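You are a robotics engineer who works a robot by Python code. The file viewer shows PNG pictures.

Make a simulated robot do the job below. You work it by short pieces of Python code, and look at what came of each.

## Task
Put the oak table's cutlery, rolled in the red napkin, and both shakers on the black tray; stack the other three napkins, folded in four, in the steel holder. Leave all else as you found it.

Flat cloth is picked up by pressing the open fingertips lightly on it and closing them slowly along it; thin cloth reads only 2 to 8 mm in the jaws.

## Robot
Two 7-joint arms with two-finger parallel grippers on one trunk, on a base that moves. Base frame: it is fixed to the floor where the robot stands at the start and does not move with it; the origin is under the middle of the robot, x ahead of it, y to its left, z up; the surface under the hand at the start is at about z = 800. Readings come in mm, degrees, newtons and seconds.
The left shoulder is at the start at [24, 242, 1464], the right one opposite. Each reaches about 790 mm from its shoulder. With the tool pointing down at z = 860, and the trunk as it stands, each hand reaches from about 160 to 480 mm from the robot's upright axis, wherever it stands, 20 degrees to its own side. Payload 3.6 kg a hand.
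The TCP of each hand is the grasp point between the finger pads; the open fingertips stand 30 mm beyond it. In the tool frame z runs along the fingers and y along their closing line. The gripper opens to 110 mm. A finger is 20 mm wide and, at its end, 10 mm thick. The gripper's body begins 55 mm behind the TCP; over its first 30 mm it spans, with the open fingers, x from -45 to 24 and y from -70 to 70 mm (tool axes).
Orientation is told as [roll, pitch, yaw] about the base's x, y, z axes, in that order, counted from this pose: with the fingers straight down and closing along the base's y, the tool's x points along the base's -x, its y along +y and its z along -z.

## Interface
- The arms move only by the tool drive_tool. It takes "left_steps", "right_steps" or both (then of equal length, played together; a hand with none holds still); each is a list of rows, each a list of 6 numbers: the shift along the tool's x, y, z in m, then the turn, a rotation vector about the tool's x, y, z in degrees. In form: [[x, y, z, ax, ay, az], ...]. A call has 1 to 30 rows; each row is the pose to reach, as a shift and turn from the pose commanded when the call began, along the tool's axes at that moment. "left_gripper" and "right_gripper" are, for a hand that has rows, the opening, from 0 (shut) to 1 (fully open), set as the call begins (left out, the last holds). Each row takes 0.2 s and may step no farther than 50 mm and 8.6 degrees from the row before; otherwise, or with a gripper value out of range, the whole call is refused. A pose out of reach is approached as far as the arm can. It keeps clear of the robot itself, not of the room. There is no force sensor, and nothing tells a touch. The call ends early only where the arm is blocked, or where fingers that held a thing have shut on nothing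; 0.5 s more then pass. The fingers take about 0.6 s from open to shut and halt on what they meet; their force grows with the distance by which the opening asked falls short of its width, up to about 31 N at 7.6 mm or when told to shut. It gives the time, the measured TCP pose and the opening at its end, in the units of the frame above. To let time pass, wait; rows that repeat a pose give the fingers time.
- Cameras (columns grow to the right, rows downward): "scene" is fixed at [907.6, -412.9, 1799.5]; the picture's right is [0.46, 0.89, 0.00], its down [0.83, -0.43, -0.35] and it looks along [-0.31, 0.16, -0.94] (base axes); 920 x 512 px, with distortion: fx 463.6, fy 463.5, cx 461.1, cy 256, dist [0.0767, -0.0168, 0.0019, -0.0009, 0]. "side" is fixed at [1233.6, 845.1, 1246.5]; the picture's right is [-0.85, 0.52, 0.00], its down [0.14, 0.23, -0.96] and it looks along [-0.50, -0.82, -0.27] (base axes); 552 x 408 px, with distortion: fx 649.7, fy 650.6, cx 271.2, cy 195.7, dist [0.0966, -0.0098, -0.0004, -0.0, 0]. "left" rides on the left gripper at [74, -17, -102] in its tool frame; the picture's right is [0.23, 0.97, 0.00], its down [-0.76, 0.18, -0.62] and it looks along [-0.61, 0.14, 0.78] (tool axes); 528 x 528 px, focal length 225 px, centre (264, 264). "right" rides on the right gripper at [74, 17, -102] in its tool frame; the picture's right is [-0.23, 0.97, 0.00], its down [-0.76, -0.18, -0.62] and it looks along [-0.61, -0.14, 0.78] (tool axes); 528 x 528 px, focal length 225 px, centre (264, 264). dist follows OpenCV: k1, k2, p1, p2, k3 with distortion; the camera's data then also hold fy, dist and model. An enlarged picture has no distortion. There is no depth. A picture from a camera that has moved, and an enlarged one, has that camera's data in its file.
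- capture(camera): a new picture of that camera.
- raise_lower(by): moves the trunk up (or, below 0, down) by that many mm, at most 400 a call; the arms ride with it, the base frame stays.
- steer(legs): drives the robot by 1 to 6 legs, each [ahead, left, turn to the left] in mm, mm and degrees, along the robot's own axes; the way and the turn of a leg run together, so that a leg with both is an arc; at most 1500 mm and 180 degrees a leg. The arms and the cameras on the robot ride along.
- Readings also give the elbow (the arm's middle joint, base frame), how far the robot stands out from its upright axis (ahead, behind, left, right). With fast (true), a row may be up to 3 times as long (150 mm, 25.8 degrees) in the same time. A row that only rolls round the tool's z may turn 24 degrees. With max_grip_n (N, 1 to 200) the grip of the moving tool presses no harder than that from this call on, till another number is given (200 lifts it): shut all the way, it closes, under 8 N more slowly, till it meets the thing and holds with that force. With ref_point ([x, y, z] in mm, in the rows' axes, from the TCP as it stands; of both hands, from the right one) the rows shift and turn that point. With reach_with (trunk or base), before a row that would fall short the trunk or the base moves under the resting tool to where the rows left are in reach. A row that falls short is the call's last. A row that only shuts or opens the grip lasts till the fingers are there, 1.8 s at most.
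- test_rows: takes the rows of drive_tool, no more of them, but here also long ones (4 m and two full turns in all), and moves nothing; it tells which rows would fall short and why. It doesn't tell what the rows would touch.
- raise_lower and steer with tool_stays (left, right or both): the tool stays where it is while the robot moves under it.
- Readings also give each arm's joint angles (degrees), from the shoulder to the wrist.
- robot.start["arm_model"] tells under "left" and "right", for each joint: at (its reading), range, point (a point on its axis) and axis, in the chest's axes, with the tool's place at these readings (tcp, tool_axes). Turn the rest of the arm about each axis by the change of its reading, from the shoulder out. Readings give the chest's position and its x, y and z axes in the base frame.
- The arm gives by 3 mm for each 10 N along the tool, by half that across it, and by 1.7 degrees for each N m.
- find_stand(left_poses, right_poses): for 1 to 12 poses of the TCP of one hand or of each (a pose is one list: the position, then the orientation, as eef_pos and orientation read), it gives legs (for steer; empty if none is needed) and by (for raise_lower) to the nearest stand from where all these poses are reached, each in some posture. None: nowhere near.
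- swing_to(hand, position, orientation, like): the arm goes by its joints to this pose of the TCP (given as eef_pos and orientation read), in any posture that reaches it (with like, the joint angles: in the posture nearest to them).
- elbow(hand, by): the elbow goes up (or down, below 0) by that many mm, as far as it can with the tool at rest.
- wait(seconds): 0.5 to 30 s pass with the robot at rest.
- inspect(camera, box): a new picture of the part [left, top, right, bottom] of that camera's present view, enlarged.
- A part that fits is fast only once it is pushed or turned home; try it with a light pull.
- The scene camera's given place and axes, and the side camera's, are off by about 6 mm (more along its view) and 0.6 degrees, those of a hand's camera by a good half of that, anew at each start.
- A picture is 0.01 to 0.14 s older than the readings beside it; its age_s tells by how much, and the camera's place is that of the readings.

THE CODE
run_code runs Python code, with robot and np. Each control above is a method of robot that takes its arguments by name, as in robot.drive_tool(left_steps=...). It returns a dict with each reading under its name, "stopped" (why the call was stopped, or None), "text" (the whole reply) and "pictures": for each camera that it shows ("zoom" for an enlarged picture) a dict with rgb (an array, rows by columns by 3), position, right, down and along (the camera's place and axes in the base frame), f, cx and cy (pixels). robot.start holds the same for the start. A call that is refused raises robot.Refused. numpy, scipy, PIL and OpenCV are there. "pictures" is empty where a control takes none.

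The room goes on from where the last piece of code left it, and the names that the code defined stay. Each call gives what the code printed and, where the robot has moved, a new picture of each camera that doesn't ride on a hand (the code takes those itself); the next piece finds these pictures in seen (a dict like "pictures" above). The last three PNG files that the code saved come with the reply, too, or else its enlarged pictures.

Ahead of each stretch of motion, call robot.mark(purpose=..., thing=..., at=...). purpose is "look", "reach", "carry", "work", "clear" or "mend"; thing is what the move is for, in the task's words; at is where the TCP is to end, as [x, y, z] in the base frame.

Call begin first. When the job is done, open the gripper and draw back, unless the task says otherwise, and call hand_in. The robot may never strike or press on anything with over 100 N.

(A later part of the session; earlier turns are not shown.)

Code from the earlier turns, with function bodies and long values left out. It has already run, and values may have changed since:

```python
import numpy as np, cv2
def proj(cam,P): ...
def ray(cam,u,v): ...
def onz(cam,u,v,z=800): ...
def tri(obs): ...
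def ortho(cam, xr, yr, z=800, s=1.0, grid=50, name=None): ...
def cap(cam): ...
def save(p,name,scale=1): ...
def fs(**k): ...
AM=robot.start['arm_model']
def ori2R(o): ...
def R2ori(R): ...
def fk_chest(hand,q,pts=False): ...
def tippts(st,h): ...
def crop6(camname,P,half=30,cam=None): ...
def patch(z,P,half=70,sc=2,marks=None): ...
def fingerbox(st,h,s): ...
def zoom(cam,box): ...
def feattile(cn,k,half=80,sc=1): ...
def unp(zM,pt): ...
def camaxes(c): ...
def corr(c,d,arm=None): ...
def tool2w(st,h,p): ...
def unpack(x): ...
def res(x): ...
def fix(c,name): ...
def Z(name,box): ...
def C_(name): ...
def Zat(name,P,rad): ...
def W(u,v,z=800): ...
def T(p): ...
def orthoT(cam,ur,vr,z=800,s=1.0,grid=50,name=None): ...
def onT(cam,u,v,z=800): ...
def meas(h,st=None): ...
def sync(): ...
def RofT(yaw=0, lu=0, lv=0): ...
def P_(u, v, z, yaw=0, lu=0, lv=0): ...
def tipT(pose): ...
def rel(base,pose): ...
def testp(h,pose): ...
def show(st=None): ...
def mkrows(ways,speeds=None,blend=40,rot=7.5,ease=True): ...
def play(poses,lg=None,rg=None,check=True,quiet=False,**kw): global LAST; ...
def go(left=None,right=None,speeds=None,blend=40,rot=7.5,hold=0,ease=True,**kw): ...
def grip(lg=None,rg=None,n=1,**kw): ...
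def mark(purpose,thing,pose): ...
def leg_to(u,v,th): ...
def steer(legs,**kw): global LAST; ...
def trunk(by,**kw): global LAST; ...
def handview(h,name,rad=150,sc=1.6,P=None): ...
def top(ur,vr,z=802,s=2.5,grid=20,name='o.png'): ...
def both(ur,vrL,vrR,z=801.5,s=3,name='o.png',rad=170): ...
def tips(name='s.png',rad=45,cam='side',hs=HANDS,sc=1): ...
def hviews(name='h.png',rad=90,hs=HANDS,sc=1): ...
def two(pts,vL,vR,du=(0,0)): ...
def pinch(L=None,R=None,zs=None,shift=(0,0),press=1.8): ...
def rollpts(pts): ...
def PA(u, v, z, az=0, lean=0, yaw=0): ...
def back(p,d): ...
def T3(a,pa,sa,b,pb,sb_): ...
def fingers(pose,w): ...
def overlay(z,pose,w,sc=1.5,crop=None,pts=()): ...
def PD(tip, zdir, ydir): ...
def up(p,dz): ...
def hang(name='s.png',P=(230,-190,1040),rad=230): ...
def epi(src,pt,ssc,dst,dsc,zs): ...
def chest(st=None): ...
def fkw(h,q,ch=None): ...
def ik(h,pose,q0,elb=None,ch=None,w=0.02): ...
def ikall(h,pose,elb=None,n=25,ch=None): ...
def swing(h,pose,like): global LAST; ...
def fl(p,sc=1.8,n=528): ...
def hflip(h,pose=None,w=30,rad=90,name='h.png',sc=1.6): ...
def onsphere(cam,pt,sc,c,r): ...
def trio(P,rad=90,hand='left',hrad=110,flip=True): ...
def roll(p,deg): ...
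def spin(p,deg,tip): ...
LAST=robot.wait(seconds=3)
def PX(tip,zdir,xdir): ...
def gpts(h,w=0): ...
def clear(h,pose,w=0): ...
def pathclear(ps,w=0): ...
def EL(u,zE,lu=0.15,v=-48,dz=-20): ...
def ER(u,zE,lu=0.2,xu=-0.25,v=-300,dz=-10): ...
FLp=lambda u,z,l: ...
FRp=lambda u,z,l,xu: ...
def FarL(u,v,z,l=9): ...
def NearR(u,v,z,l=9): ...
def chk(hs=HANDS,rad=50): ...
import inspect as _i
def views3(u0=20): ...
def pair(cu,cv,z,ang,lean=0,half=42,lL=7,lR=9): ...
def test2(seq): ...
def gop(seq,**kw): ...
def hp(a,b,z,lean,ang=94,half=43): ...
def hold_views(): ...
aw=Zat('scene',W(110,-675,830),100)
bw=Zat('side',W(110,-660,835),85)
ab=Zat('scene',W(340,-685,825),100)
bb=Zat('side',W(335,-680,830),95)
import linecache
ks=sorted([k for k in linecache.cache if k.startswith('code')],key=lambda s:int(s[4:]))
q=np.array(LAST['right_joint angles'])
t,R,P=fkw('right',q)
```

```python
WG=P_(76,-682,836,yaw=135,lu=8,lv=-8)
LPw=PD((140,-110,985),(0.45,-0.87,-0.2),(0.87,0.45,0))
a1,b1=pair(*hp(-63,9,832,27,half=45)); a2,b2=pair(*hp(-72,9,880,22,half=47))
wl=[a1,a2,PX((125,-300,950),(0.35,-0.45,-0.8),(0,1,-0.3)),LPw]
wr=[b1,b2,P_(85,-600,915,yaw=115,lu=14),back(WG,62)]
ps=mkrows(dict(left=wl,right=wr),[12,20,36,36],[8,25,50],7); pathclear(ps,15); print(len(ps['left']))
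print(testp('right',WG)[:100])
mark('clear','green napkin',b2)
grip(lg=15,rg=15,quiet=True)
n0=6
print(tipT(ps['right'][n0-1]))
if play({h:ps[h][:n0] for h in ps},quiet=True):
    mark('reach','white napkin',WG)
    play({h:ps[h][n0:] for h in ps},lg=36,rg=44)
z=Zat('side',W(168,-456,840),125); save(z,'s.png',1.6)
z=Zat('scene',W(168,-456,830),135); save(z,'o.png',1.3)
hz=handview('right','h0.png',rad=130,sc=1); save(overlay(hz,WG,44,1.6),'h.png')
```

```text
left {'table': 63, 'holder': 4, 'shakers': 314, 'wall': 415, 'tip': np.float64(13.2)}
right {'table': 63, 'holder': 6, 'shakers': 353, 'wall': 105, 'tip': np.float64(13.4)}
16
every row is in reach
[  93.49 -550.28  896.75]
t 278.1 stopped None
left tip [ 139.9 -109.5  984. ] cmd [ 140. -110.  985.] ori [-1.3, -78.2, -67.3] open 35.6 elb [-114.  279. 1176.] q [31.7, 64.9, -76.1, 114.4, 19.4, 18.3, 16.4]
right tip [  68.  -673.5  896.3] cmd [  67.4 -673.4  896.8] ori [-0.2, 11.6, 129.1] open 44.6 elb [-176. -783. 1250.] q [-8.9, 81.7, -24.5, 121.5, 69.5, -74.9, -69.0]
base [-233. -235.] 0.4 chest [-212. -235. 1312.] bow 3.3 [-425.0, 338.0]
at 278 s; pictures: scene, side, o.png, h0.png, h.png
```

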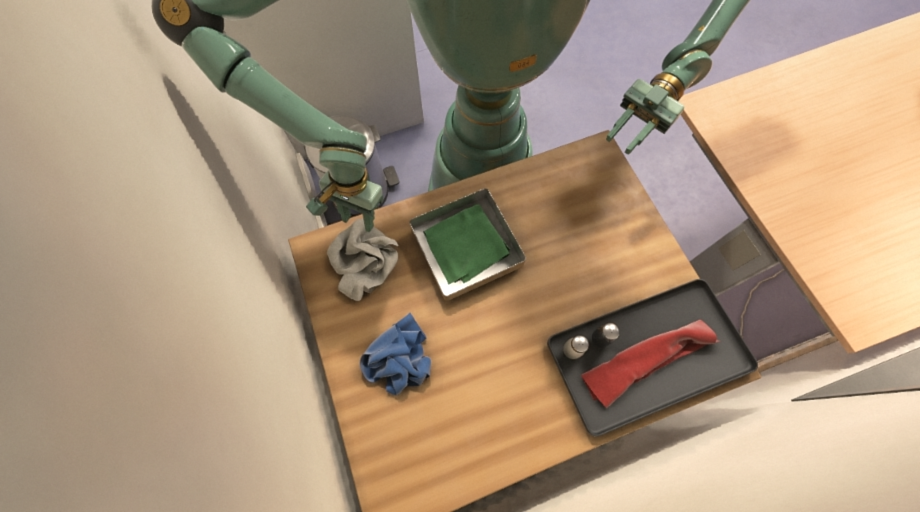

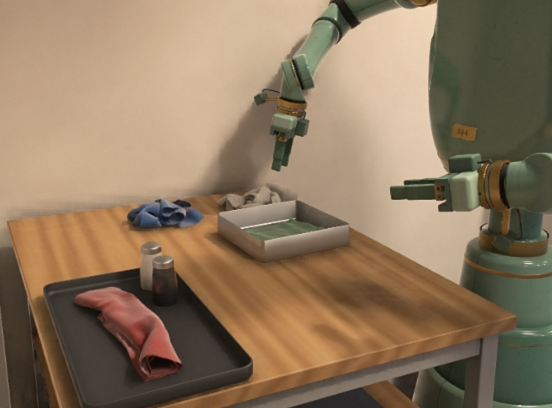

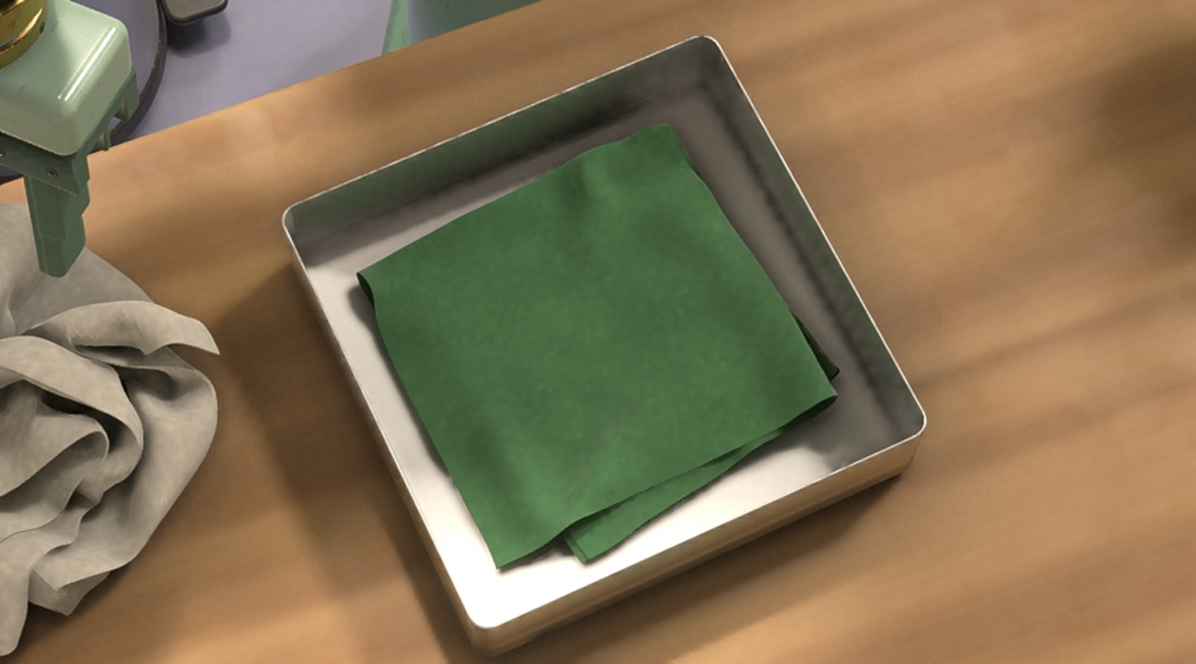

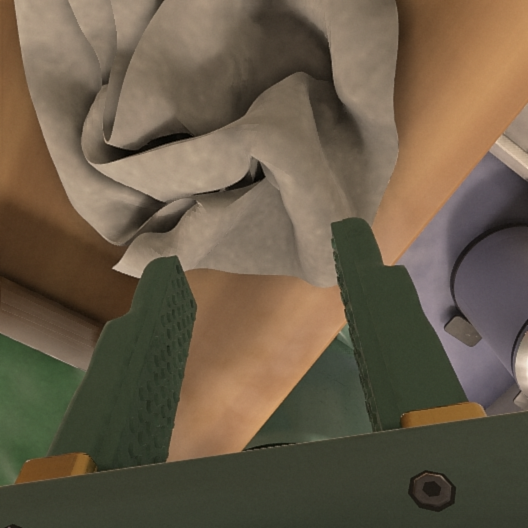

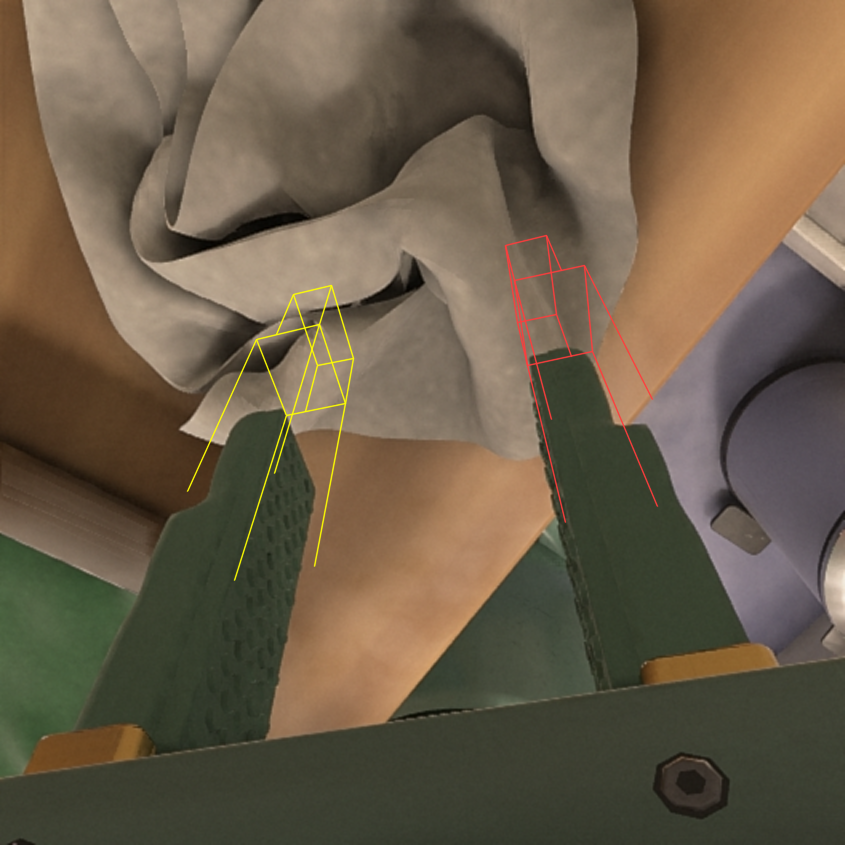

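```python
for p in[(562,427),(562,350),(590,270),(620,150),(705,392),(655,320),(1030,350)]: print(p,epi(aw,p,1.6,hz,1.6,[820,830,840,850,860]))
h2=Z('right',[200,60,380,240]); save(h2,'h.png',1.8)
e=Zat('side',W(85,-685,850),50); save(e,'s.png',1.6)
```

```text
(562, 427) [(820, [94.0, -717.0], [440.0, 129.0]), (830, [99.0, -716.0], [421.0, 120.0]), (840, [103.0, -715.0], [399.0, 110.0]), (850, [108.0, -714.0], [374.0, 99.0]), (860, [113.0, -713.0], [347.0, 86.0])]
(562, 350) [(820, [75.0, -711.0], [492.0, 197.0]), (830, [80.0, -710.0], [475.0, 191.0]), (840, [84.0, -709.0], [457.0, 185.0]), (850, [89.0, -708.0], [436.0, 177.0]), (860, [94.0, -707.0], [413.0, 169.0])]
(590, 270) [(820, [57.0, -699.0], [521.0, 280.0]), (830, [62.0, -698.0], [506.0, 278.0]), (840, [66.0, -697.0], [490.0, 275.0]), (850, [71.0, -696.0], [472.0, 273.0]), (860, [76.0, -695.0], [451.0, 270.0])]
(620, 150) [(820, [28.0, -682.0], [569.0, 387.0]), (830, [33.0, -682.0], [557.0, 389.0]), (840, [38.0, -681.0], [544.0, 391.0]), (850, [43.0, -680.0], [529.0, 394.0]), (860, [49.0, -680.0], [513.0, 396.0])]
(705, 392) [(820, [98.0, -682.0], [356.0, 247.0]), (830, [103.0, -681.0], [335.0, 244.0]), (840, [107.0, -680.0], [311.0, 240.0]), (850, [112.0, -680.0], [284.0, 236.0]), (860, [116.0, -679.0], [254.0, 231.0])]
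(655, 320) [(820, [75.0, -687.0], [440.0, 277.0]), (830, [80.0, -687.0], [422.0, 274.0]), (840, [85.0, -686.0], [402.0, 272.0]), (850, [90.0, -685.0], [380.0, 269.0]), (860, [94.0, -685.0], [355.0, 266.0])]
(1030, 350) [(820, [117.0, -603.0], [177.0, 442.0]), (830, [121.0, -604.0], [152.0, 446.0]), (840, [126.0, -604.0], [124.0, 451.0]), (850, [130.0, -604.0], [94.0, 455.0]), (860, [134.0, -604.0], [60.0, 460.0])]
at 278 s; pictures: h.png, s.png
```

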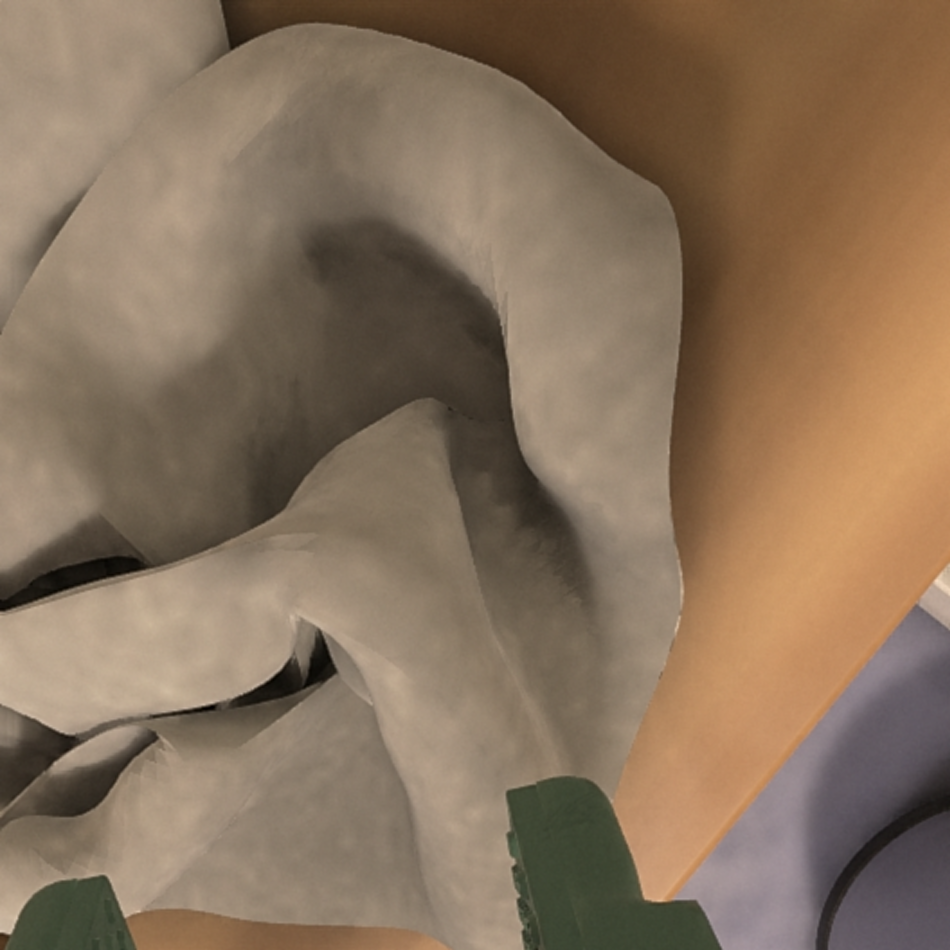

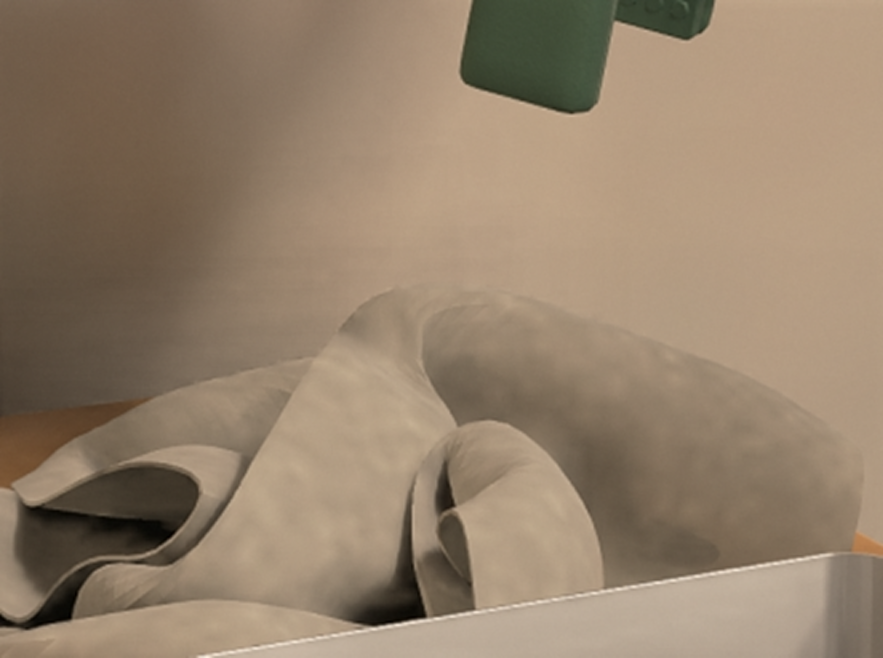

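```python
pc=onT(hz,478/1.6,300/1.6,849); print(pc)
WG=P_(pc[0]+2,pc[1]-2,835,yaw=135,lu=8,lv=-8)
mark('reach','white napkin',WG)
go(right=[back(WG,32),WG],speeds=[18,13],blend=15,rg=38,quiet=True)
a1=Z('right',[180,140,340,300])['rgb']
grip(rg=0,max_grip_n=200)
b1=Z('right',[180,140,340,300])['rgb']; save(np.hstack([a1,b1]),'h.png',1.3)
e=Zat('side',W(85,-685,850),60); save(e,'s.png',1.6)
```

```text
[  66.59 -691.71  849.  ]
t 280.2 stopped None
left tip [ 140.3 -109.6  984.3] cmd [ 140. -110.  985.] ori [-1.2, -78.2, -67.4] open 35.6 elb [-113.  279. 1176.] q [31.9, 64.9, -76.1, 114.5, 19.4, 18.2, 16.5]
right tip [  69.9 -694.1  834. ] cmd [  68.6 -693.7  835. ] ori [-0.1, 11.4, 129.2] open 1.9 elb [-188. -767. 1197.] q [-8.9, 71.5, -26.0, 109.3, 63.4, -70.8, -79.1]
base [-233. -235.] 0.4 chest [-212. -235. 1312.] bow 3.3 [-425.0, 338.0]
at 280 s; pictures: scene, side, h.png, s.png
```

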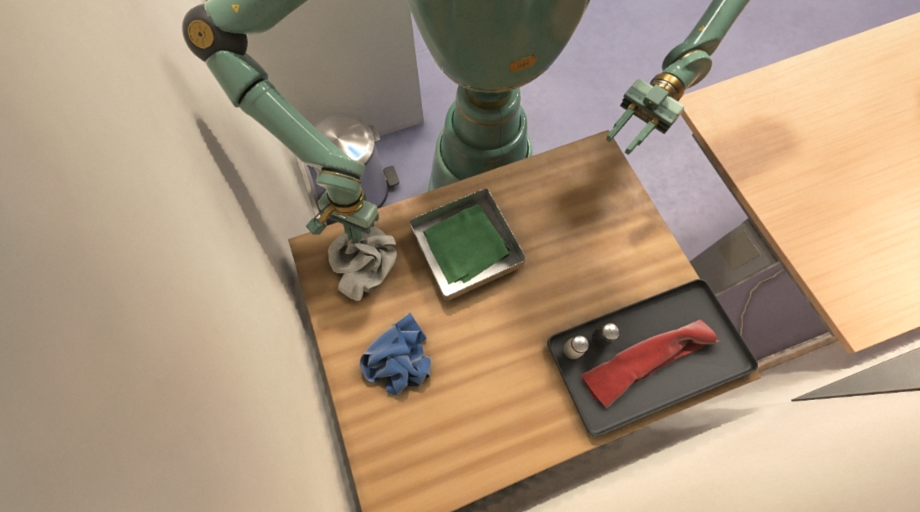

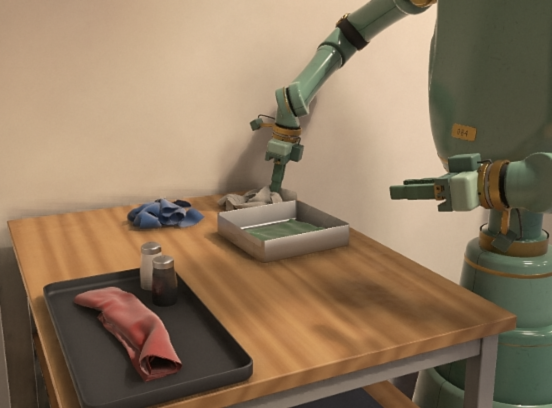

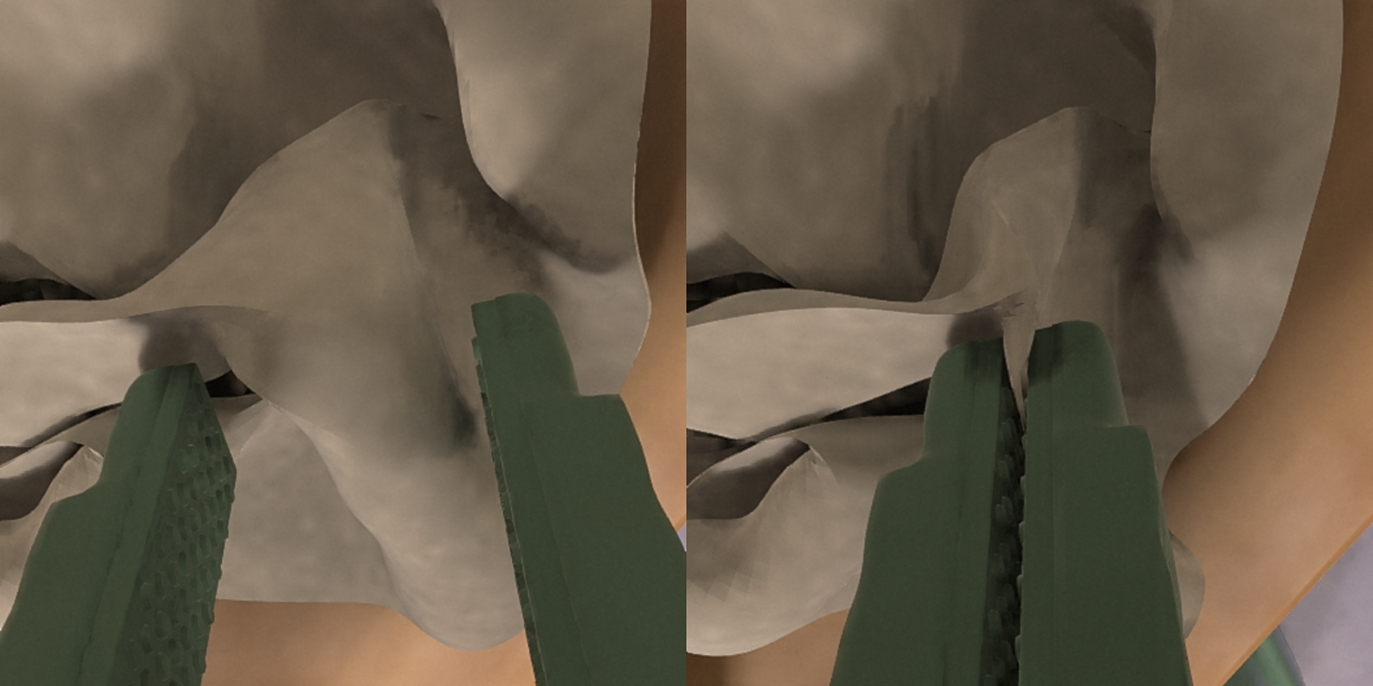

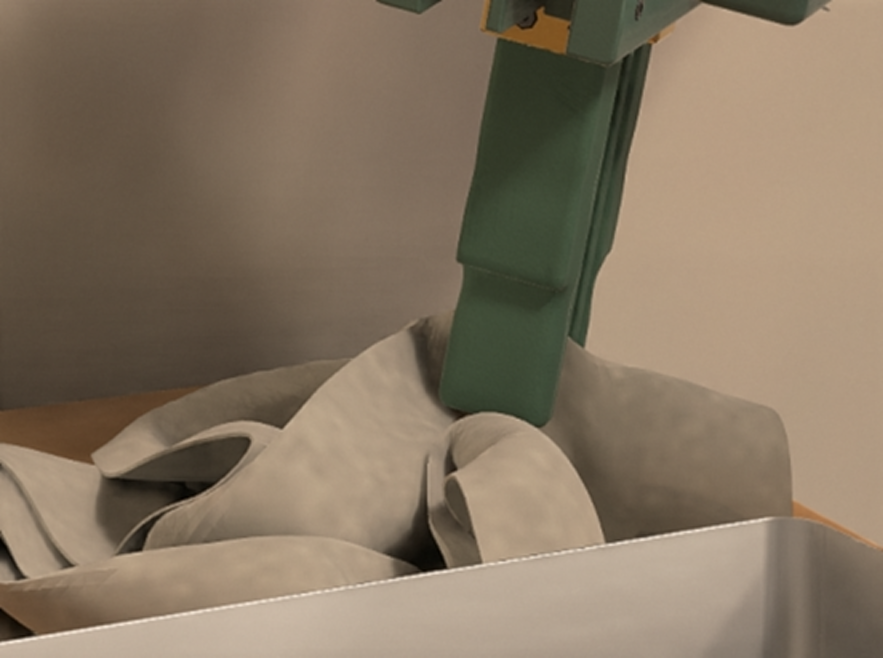

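```python
HR1=PX((150,-640,1190),(0.35,0.45,-0.8),(0.25,-0.85,-0.45))
HR2=PX((215,-270,1250),(0.35,0.60,-0.70),(0,-0.74,-0.63))
mark('work','white napkin',HR2)
trunk(100)
q=np.array(LAST['right_joint angles'])
ps=mkrows(dict(right=[PX((110,-675,1060),(0.3,0.15,-0.9),(0.5,-0.8,-0.1)),HR1]),34,50)
for p in ps['right']:
    q,e,el=ik('right',p,q); print(tipT(p).round(),el,q)
```

```text
t 282.2 stopped None
left tip [ 141.2 -109.8 1083.8] cmd [ 141.2 -109.8 1083.8] ori [0.1, -78.5, -68.8] open 35.6 elb [-126.  272. 1266.] q [27.4, 62.9, -71.3, 111.8, 7.7, 18.6, 27.9]
right tip [  70.6 -693.6  933.6] cmd [  70.6 -693.6  933.6] ori [-0.1, 11.4, 129.1] open 1.9 elb [-176. -771. 1310.] q [5.0, 74.4, -44.0, 107.0, 64.5, -67.2, -76.9]
base [-233. -235.] 0.4 chest [-226. -235. 1412.] bow 1.1 [-525.0, 238.0]
[  75. -692.  947.] [-176. -775. 1322.] [  4.9  76.6 -43.1 108.3  66.9 -65.1 -76.8]
[  84. -687.  976.] [-178. -782. 1350.] [  4.8  81.8 -41.5 111.   72.3 -59.6 -76.9]
[  93. -683. 1005.] [-179. -787. 1379.] [  5.1  87.1 -40.5 113.1  78.  -53.4 -77.8]
[ 102. -678. 1034.] [-181. -789. 1406.] [  6.   92.1 -40.1 114.6  84.9 -47.5 -79.8]
[ 111. -673. 1063.] [-183. -789. 1429.] [  7.7  96.1 -39.8 115.3  94.3 -43.7 -83.1]
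[ 120. -666. 1092.] [-186. -787. 1445.] [ 10.3  99.  -39.4 115.2 105.6 -42.8 -86.7]
[ 129. -658. 1121.] [-189. -786. 1455.] [ 13.2 100.6 -38.7 114.4 117.  -44.6 -88.8]
[ 137. -651. 1150.] [-193. -786. 1462.] [ 15.9 101.7 -37.8 113.4 127.  -47.3 -89.1]
[ 146. -643. 1178.] [-196. -785. 1467.] [ 18.3 102.4 -36.5 112.3 135.5 -50.  -87.9]
[ 150. -640. 1190.] [-197. -785. 1468.] [ 19.1 102.6 -35.9 111.8 138.6 -51.  -87. ]
at 282 s; pictures: scene, side
```

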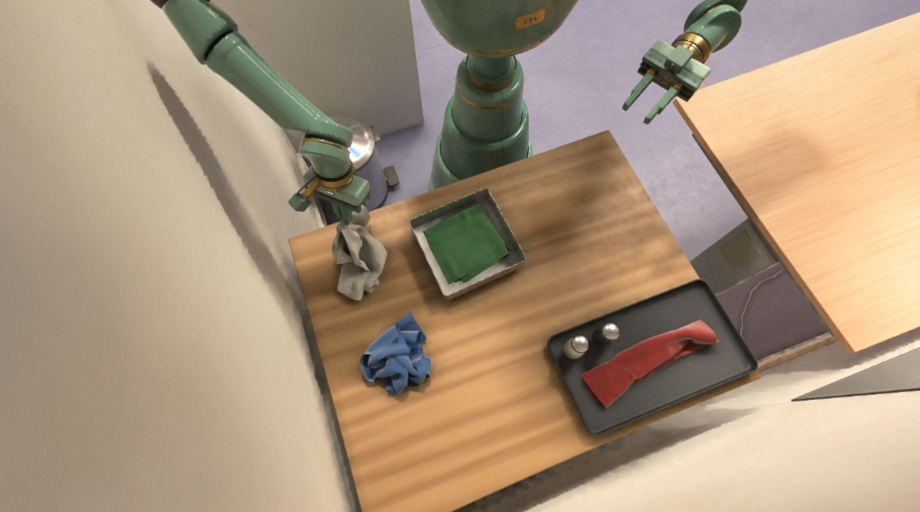

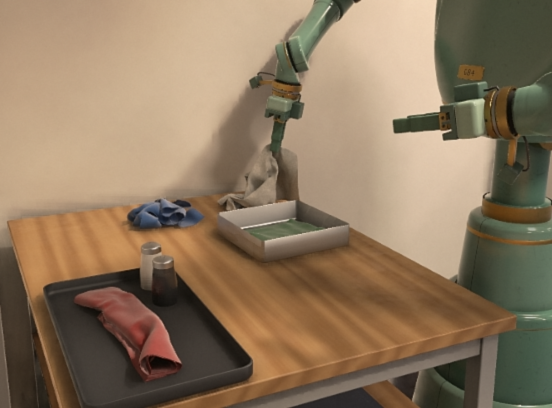

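```python
def simpath(h,ways,speeds=34,blend=50,every=2):
    q=np.array(LAST[h+'_joint angles']); ps=mkrows({h:ways},speeds,blend); out=[]
    for i,p in enumerate(ps[h]):
        q,e,el=ik(h,p,q)
        if i%every==0 or i==len(ps[h])-1: print(tipT(p).round(),e,el,q)
    return ps
HR2=PX((215,-270,1240),(0.35,0.60,-0.70),(0,-0.74,-0.63))
ps=simpath('right',[PX((165,-650,1060),(0.1,0.05,-0.98),(0.5,-0.8,-0.1)),PX((205,-590,1200),(0.25,0.25,-0.9),(0.25,-0.9,-0.2)),HR2])
```

```text
[  79. -690.  945.] 0.0 [-172. -772. 1312.] [  6.8  74.5 -43.2 107.4  68.  -69.3 -76.7]
[ 117. -672.  995.] 0.0 [-157. -771. 1316.] [ 15.2  73.9 -40.2 107.6  82.7 -79.5 -74.1]
[ 153. -654. 1047.] 0.0 [-136. -766. 1315.] [ 24.9  71.5 -38.4 105.8  95.4 -90.4 -68.4]
[ 178. -631. 1105.] 0.0 [-123. -766. 1324.] [ 32.5  71.2 -36.6 106.8 105.2 -96.1 -59.2]
[ 195. -604. 1164.] 0.0 [-115. -767. 1336.] [ 38.9  71.6 -34.8 109.3 112.4 -98.3 -48.4]
[ 206. -552. 1204.] 0.0 [ -95. -759. 1333.] [ 45.   68.1 -35.3 112.9 115.1 -99.  -34.6]
[ 208. -484. 1213.] 0.0 [ -68. -742. 1316.] [ 48.   61.6 -37.9 116.9 112.4 -97.4 -22.1]
[ 210. -417. 1221.] 0.0 [ -39. -717. 1299.] [ 50.4  54.  -40.7 119.7 107.4 -95.2 -10.4]
[ 212. -350. 1229.] 0.0 [  -9. -683. 1281.] [ 52.   45.3 -43.6 121.  100.3 -93.    0.7]
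[ 215. -283. 1238.] 0.0 [  17. -641. 1263.] [ 52.8  35.8 -46.4 120.6  91.5 -91.1  10.8]
[ 215. -270. 1240.] 0.0 [  21. -631. 1260.] [ 52.9  33.8 -46.9 120.3  89.6 -90.7  12.6]
at 282 s; pictures: none, as the robot has not moved
```

```python
go(right=[PX((160,-655,1060),(0.1,0.05,-0.98),(0.5,-0.8,-0.1)),PX((195,-615,1215),(0.25,0.25,-0.9),(0.25,-0.9,-0.2))],speeds=34,blend=50)
a=Zat('side',W(170,-620,1020),230); save(a,'s.png',1.6)
b=Zat('scene',W(170,-640,900),200); save(b,'o.png',1.3)
```

```text
t 286.6 stopped None
left tip [ 140.9 -109.9 1084.6] cmd [ 141.2 -109.8 1083.8] ori [0.2, -78.5, -68.9] open 35.6 elb [-126.  273. 1267.] q [27.5, 62.9, -71.3, 111.9, 7.8, 18.5, 27.9]
right tip [ 194.5 -614.9 1215.7] cmd [ 195. -615. 1215.] ori [-18.1, -10.9, 99.2] open 1.9 elb [-125. -775. 1360.] q [42.6, 75.8, -32.0, 109.4, 120.2, -99.8, -44.9]
base [-233. -235.] 0.4 chest [-226. -235. 1412.] bow 1.1 [-525.0, 238.0]
at 287 s; pictures: scene, side, s.png, o.png
```

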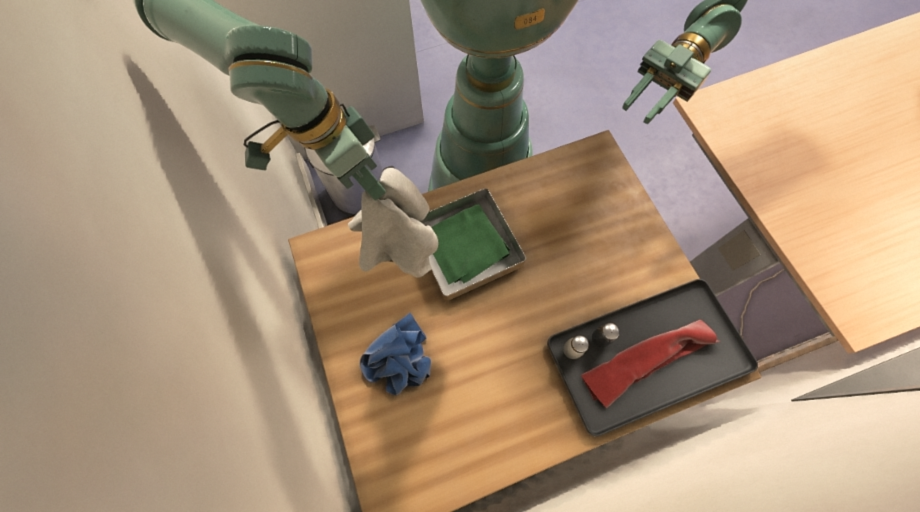

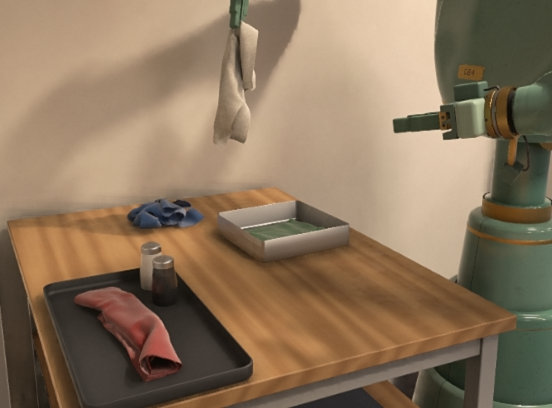

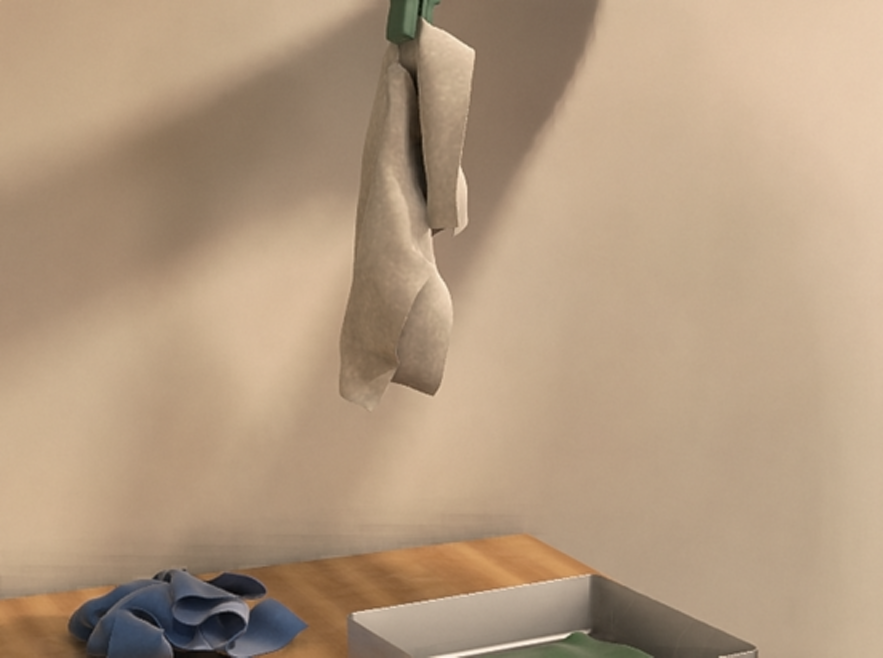

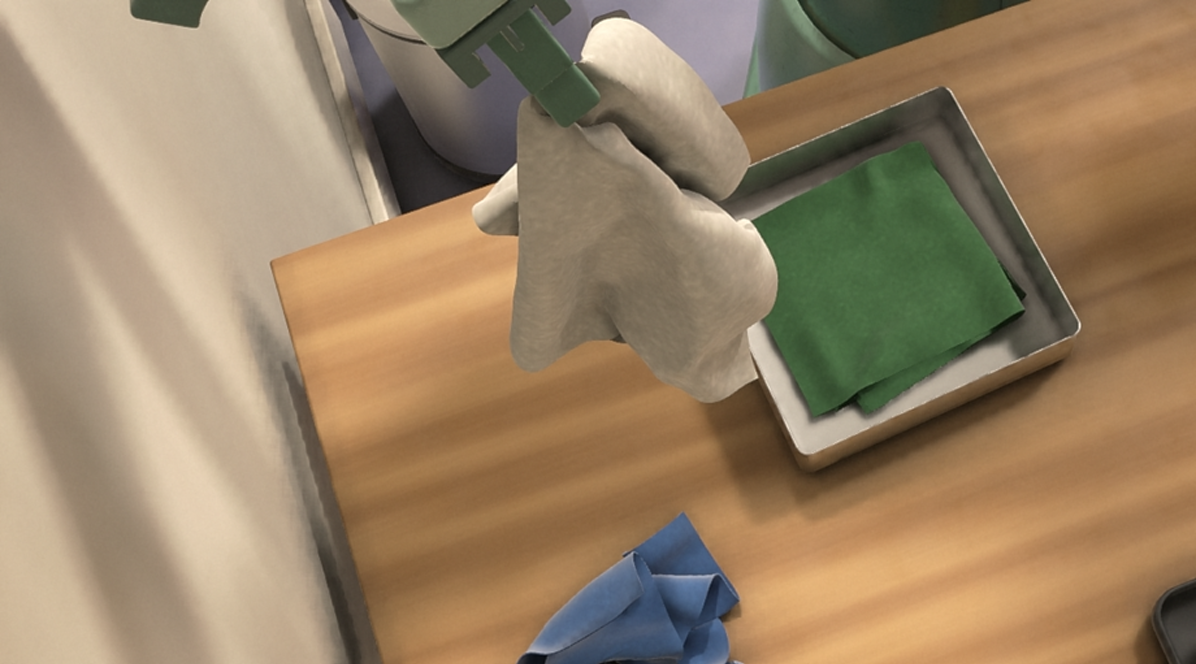

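```python
HR2=PX((215,-290,1290),(0.35,0.52,-0.78),(0.1,-0.85,-0.5))
mark('work','white napkin',HR2)
go(right=[HR2],speeds=34)
LAST=robot.wait(seconds=2.5)
a,b,h1=trio((215,-290,1060),130,hrad=130)
```

```text
t 290.2 stopped None
left tip [ 140.8 -109.9 1084.7] cmd [ 141.2 -109.8 1083.8] ori [0.2, -78.6, -68.9] open 35.6 elb [-126.  273. 1267.] q [27.5, 63.0, -71.3, 112.0, 7.8, 18.5, 28.0]
right tip [ 214.  -289.7 1290.7] cmd [ 215. -290. 1290.] ori [-24.4, -31.0, 91.3] open 1.9 elb [  47. -636. 1315.] q [66.2, 34.9, -49.5, 119.6, 102.6, -102.1, 14.1]
base [-233. -235.] 0.4 chest [-226. -235. 1412.] bow 1.1 [-525.0, 238.0]
at 293 s; pictures: scene, side, s.png, o.png, h.png
```

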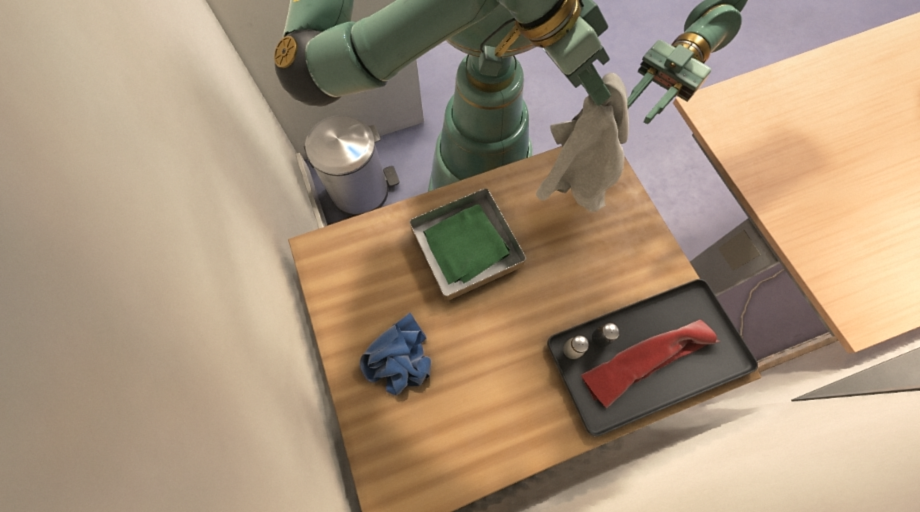

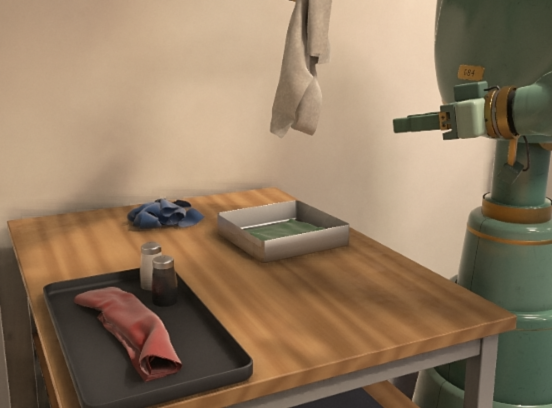

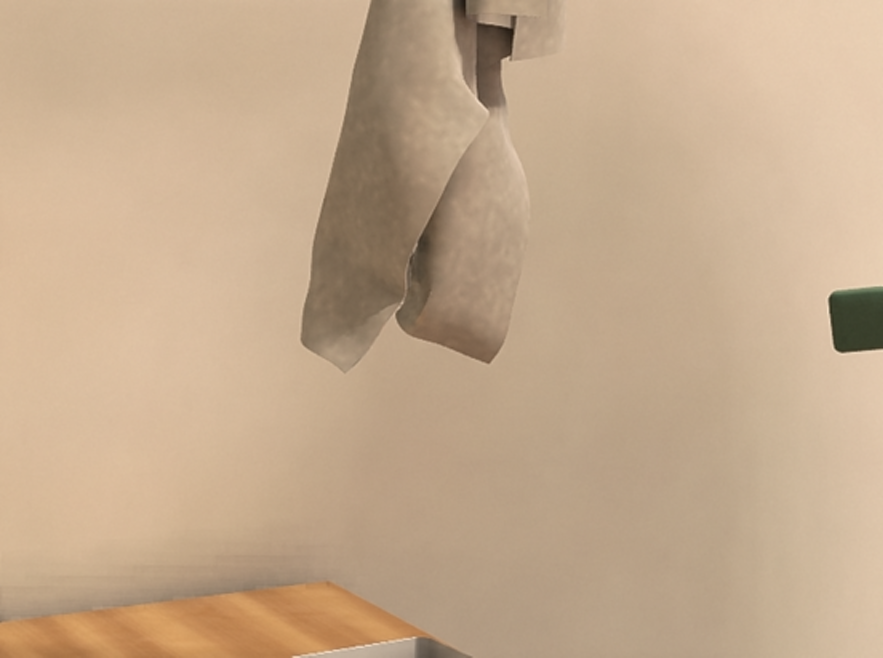

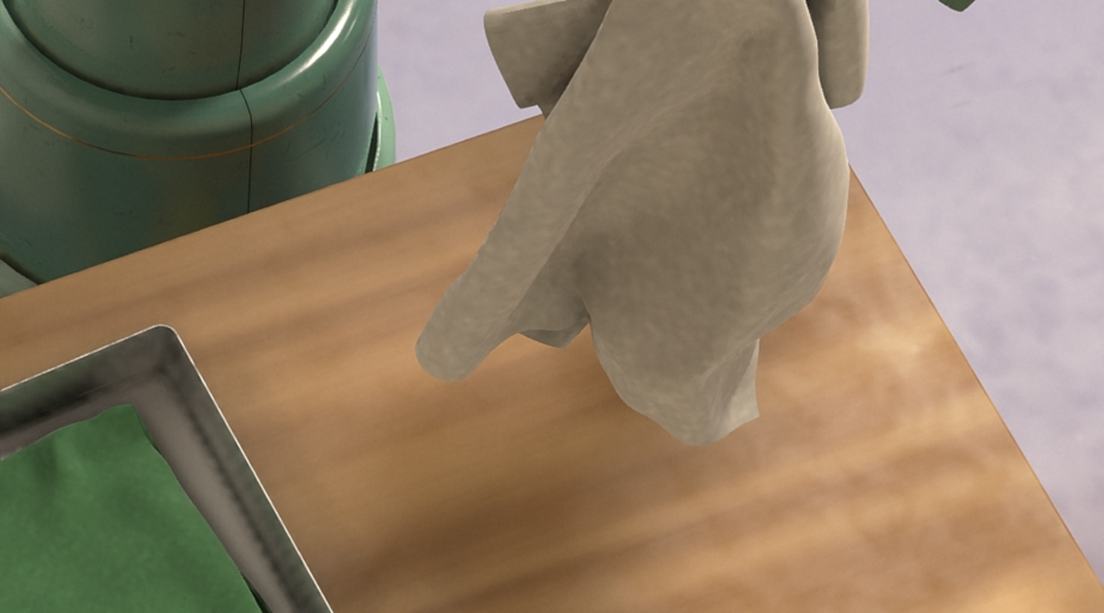

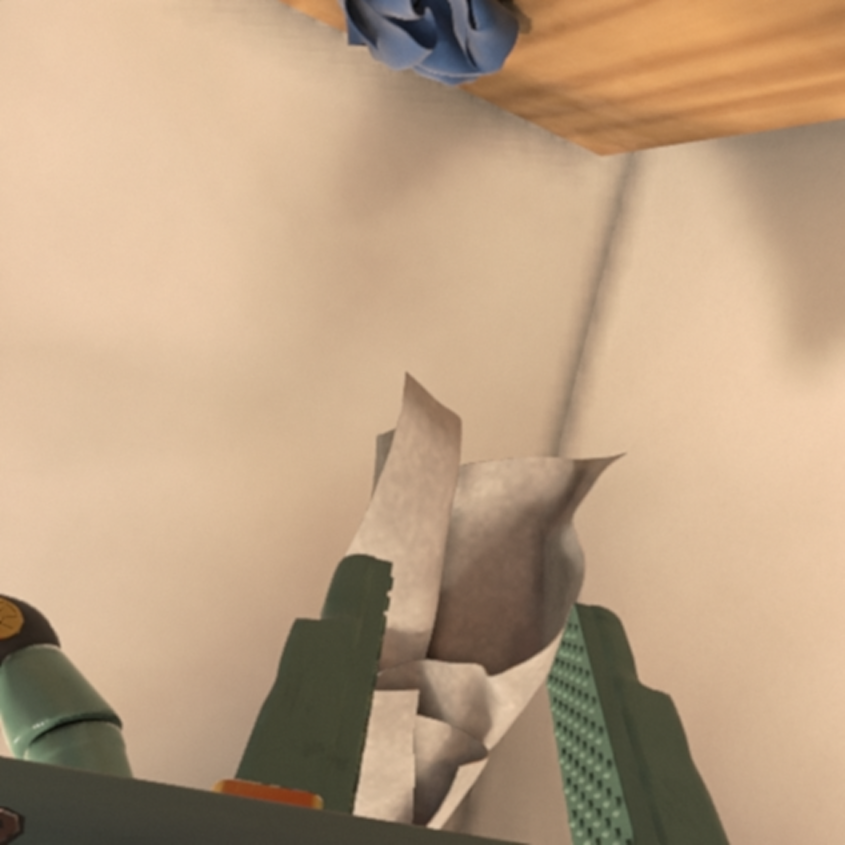

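```python
def T33(a,pa,b,pb,h,ph,sa=1.6,sb=1.2,sh=1.6):
    return T3(a,pa,sa,b,pb,sb) if pb else None,T3(a,pa,sa,h,ph,sh) if ph else None,T3(b,pb,sb,h,ph,sh) if pb and ph else None
print('C1',T33(a,(345,372),b,(758,416),h1,(625,453)))
print('C2',T33(a,(489,362),b,(563,347),h1,(406,373)))
print('C1 up',T33(a,(399,305),b,(758,340),h1,(574,518)))
print('C1 low',T33(a,(302,342),b,(700,444),h1,(545,457)))
print('C2 low',T33(a,(400,325),b,None,h1,(460,418)))
a2=Zat('side',W(225,-290,1060),65); save(a2,'s.png',1.6)
b2=Zat('scene',W(230,-280,1060),65); save(b2,'o.png',1.2)
c=C_('left'); u,v=proj(c,W(220,-290,1055)); h2=Z('left',[u-60,v-60,u+60,v+60]); save(h2['rgb'][::-1,::-1].copy(),'h.png',1.6)
```

```text
C1 ((array([ 281.3, -239.8, 1056.4]), 1.1), (array([ 283.1, -238.8, 1054.3]), 1.9), (array([ 279.7, -236.2, 1052.2]), 1.2))
C2 ((array([ 211.9, -278.8, 1041.6]), 11.8), (array([ 199. , -281. , 1044.8]), 1.2), (array([ 214.2, -289. , 1041.9]), 10.1))
C1 up ((array([ 261.7, -237.1, 1079.6]), 0.1), (array([ 263. , -234.3, 1080.3]), 0.2), (array([ 263.3, -236.9, 1080.7]), 1.4))
C1 low ((array([ 285.8, -267.4, 1063.4]), 0.9), (array([ 278.2, -284.5, 1061.7]), 2.0), (array([ 278.3, -271.7, 1063.1]), 8.2))
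C2 low (None, (array([ 232.9, -292.4, 1058.5]), 3.0), None)
at 293 s; pictures: s.png, o.png, h.png
```

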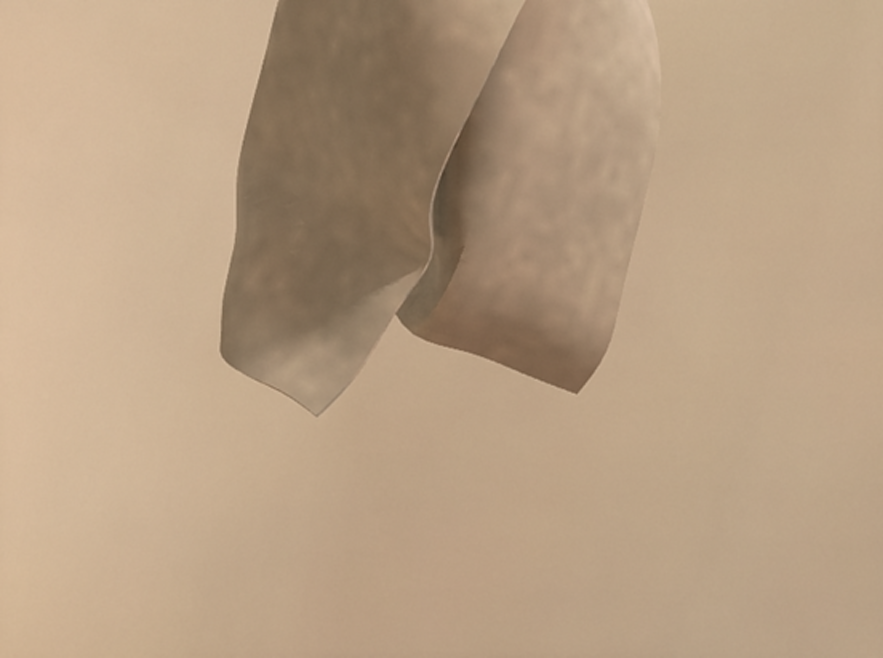

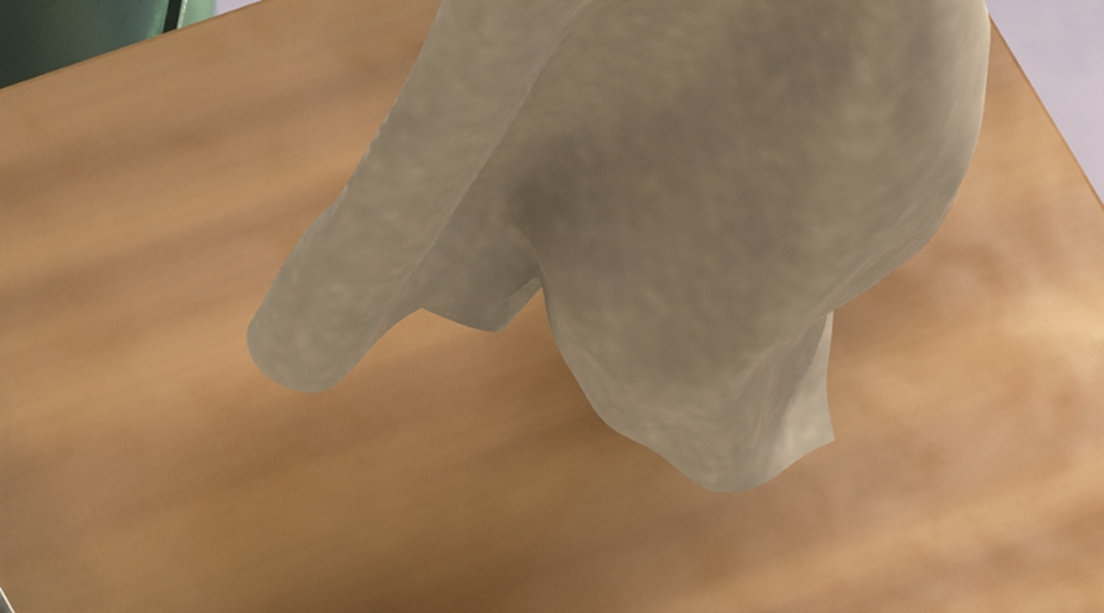

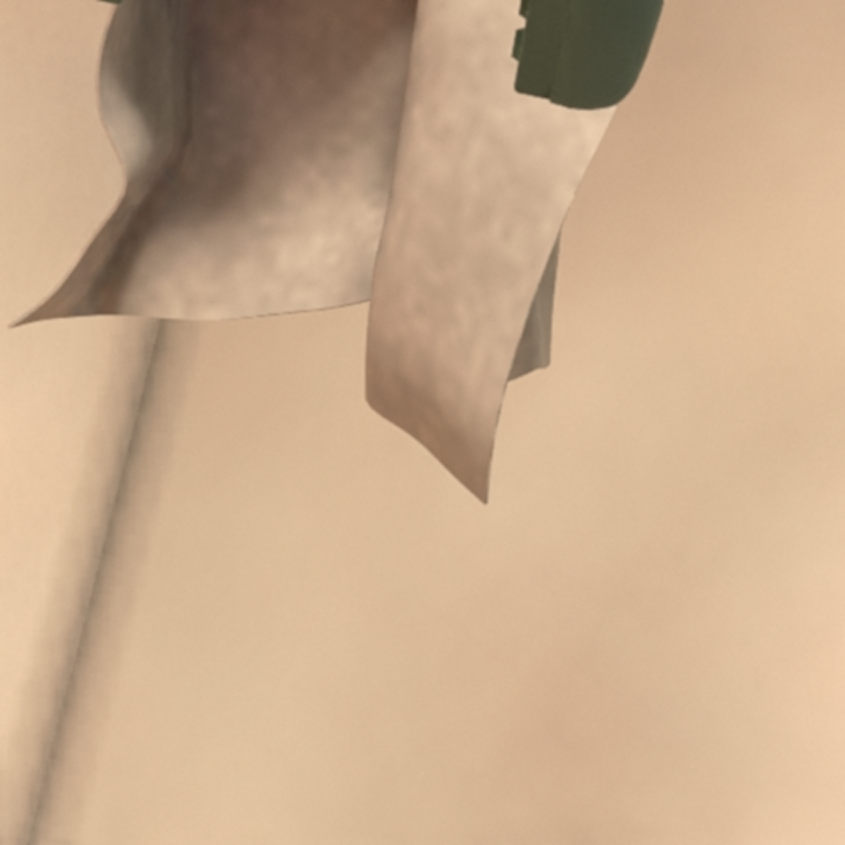

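```python
GL=PD((278,-258,1066),(0.25,-0.96,0.06),(0.87,0.25,0.42))
mark('reach','white napkin',GL)
go(left=[back(GL,95),back(GL,48)],speeds=[36,18],blend=40,lg=36)
def hov(h,pose,w,rad=80,sc=1.6,name='h.png',P=None):
    c=C_(h); u,v=proj(c,pose[0]+20*pose[1][:,2] if P is None else W(*P)); z=Z(h,[u-rad,v-rad,u+rad,v+rad]); save(overlay(z,pose,w,sc),name); return z
h1=hov('left',GL,36)
a=Zat('side',W(275,-240,1065),60); save(overlay(a,GL,36,1.6),'s.png')
b=Zat('scene',W(275,-240,1065),55); save(overlay(b,GL,36,1.2),'o.png')
```

```text
t 295.2 stopped None
left tip [ 265.6 -211.1 1062.9] cmd [ 265.9 -211.6 1063.1] ori [97.7, -65.0, -178.2] open 35.6 elb [  -7.  122. 1201.] q [43.4, 26.6, -75.3, 58.9, -17.1, 58.4, 7.9]
right tip [ 214.1 -289.8 1290.4] cmd [ 215. -290. 1290.] ori [-24.4, -31.0, 91.4] open 1.9 elb [  47. -636. 1315.] q [66.2, 35.0, -49.5, 119.6, 102.6, -102.1, 14.1]
base [-233. -235.] 0.4 chest [-226. -235. 1412.] bow 1.1 [-525.0, 238.0]
at 295 s; pictures: scene, side, h.png, s.png, o.png
```

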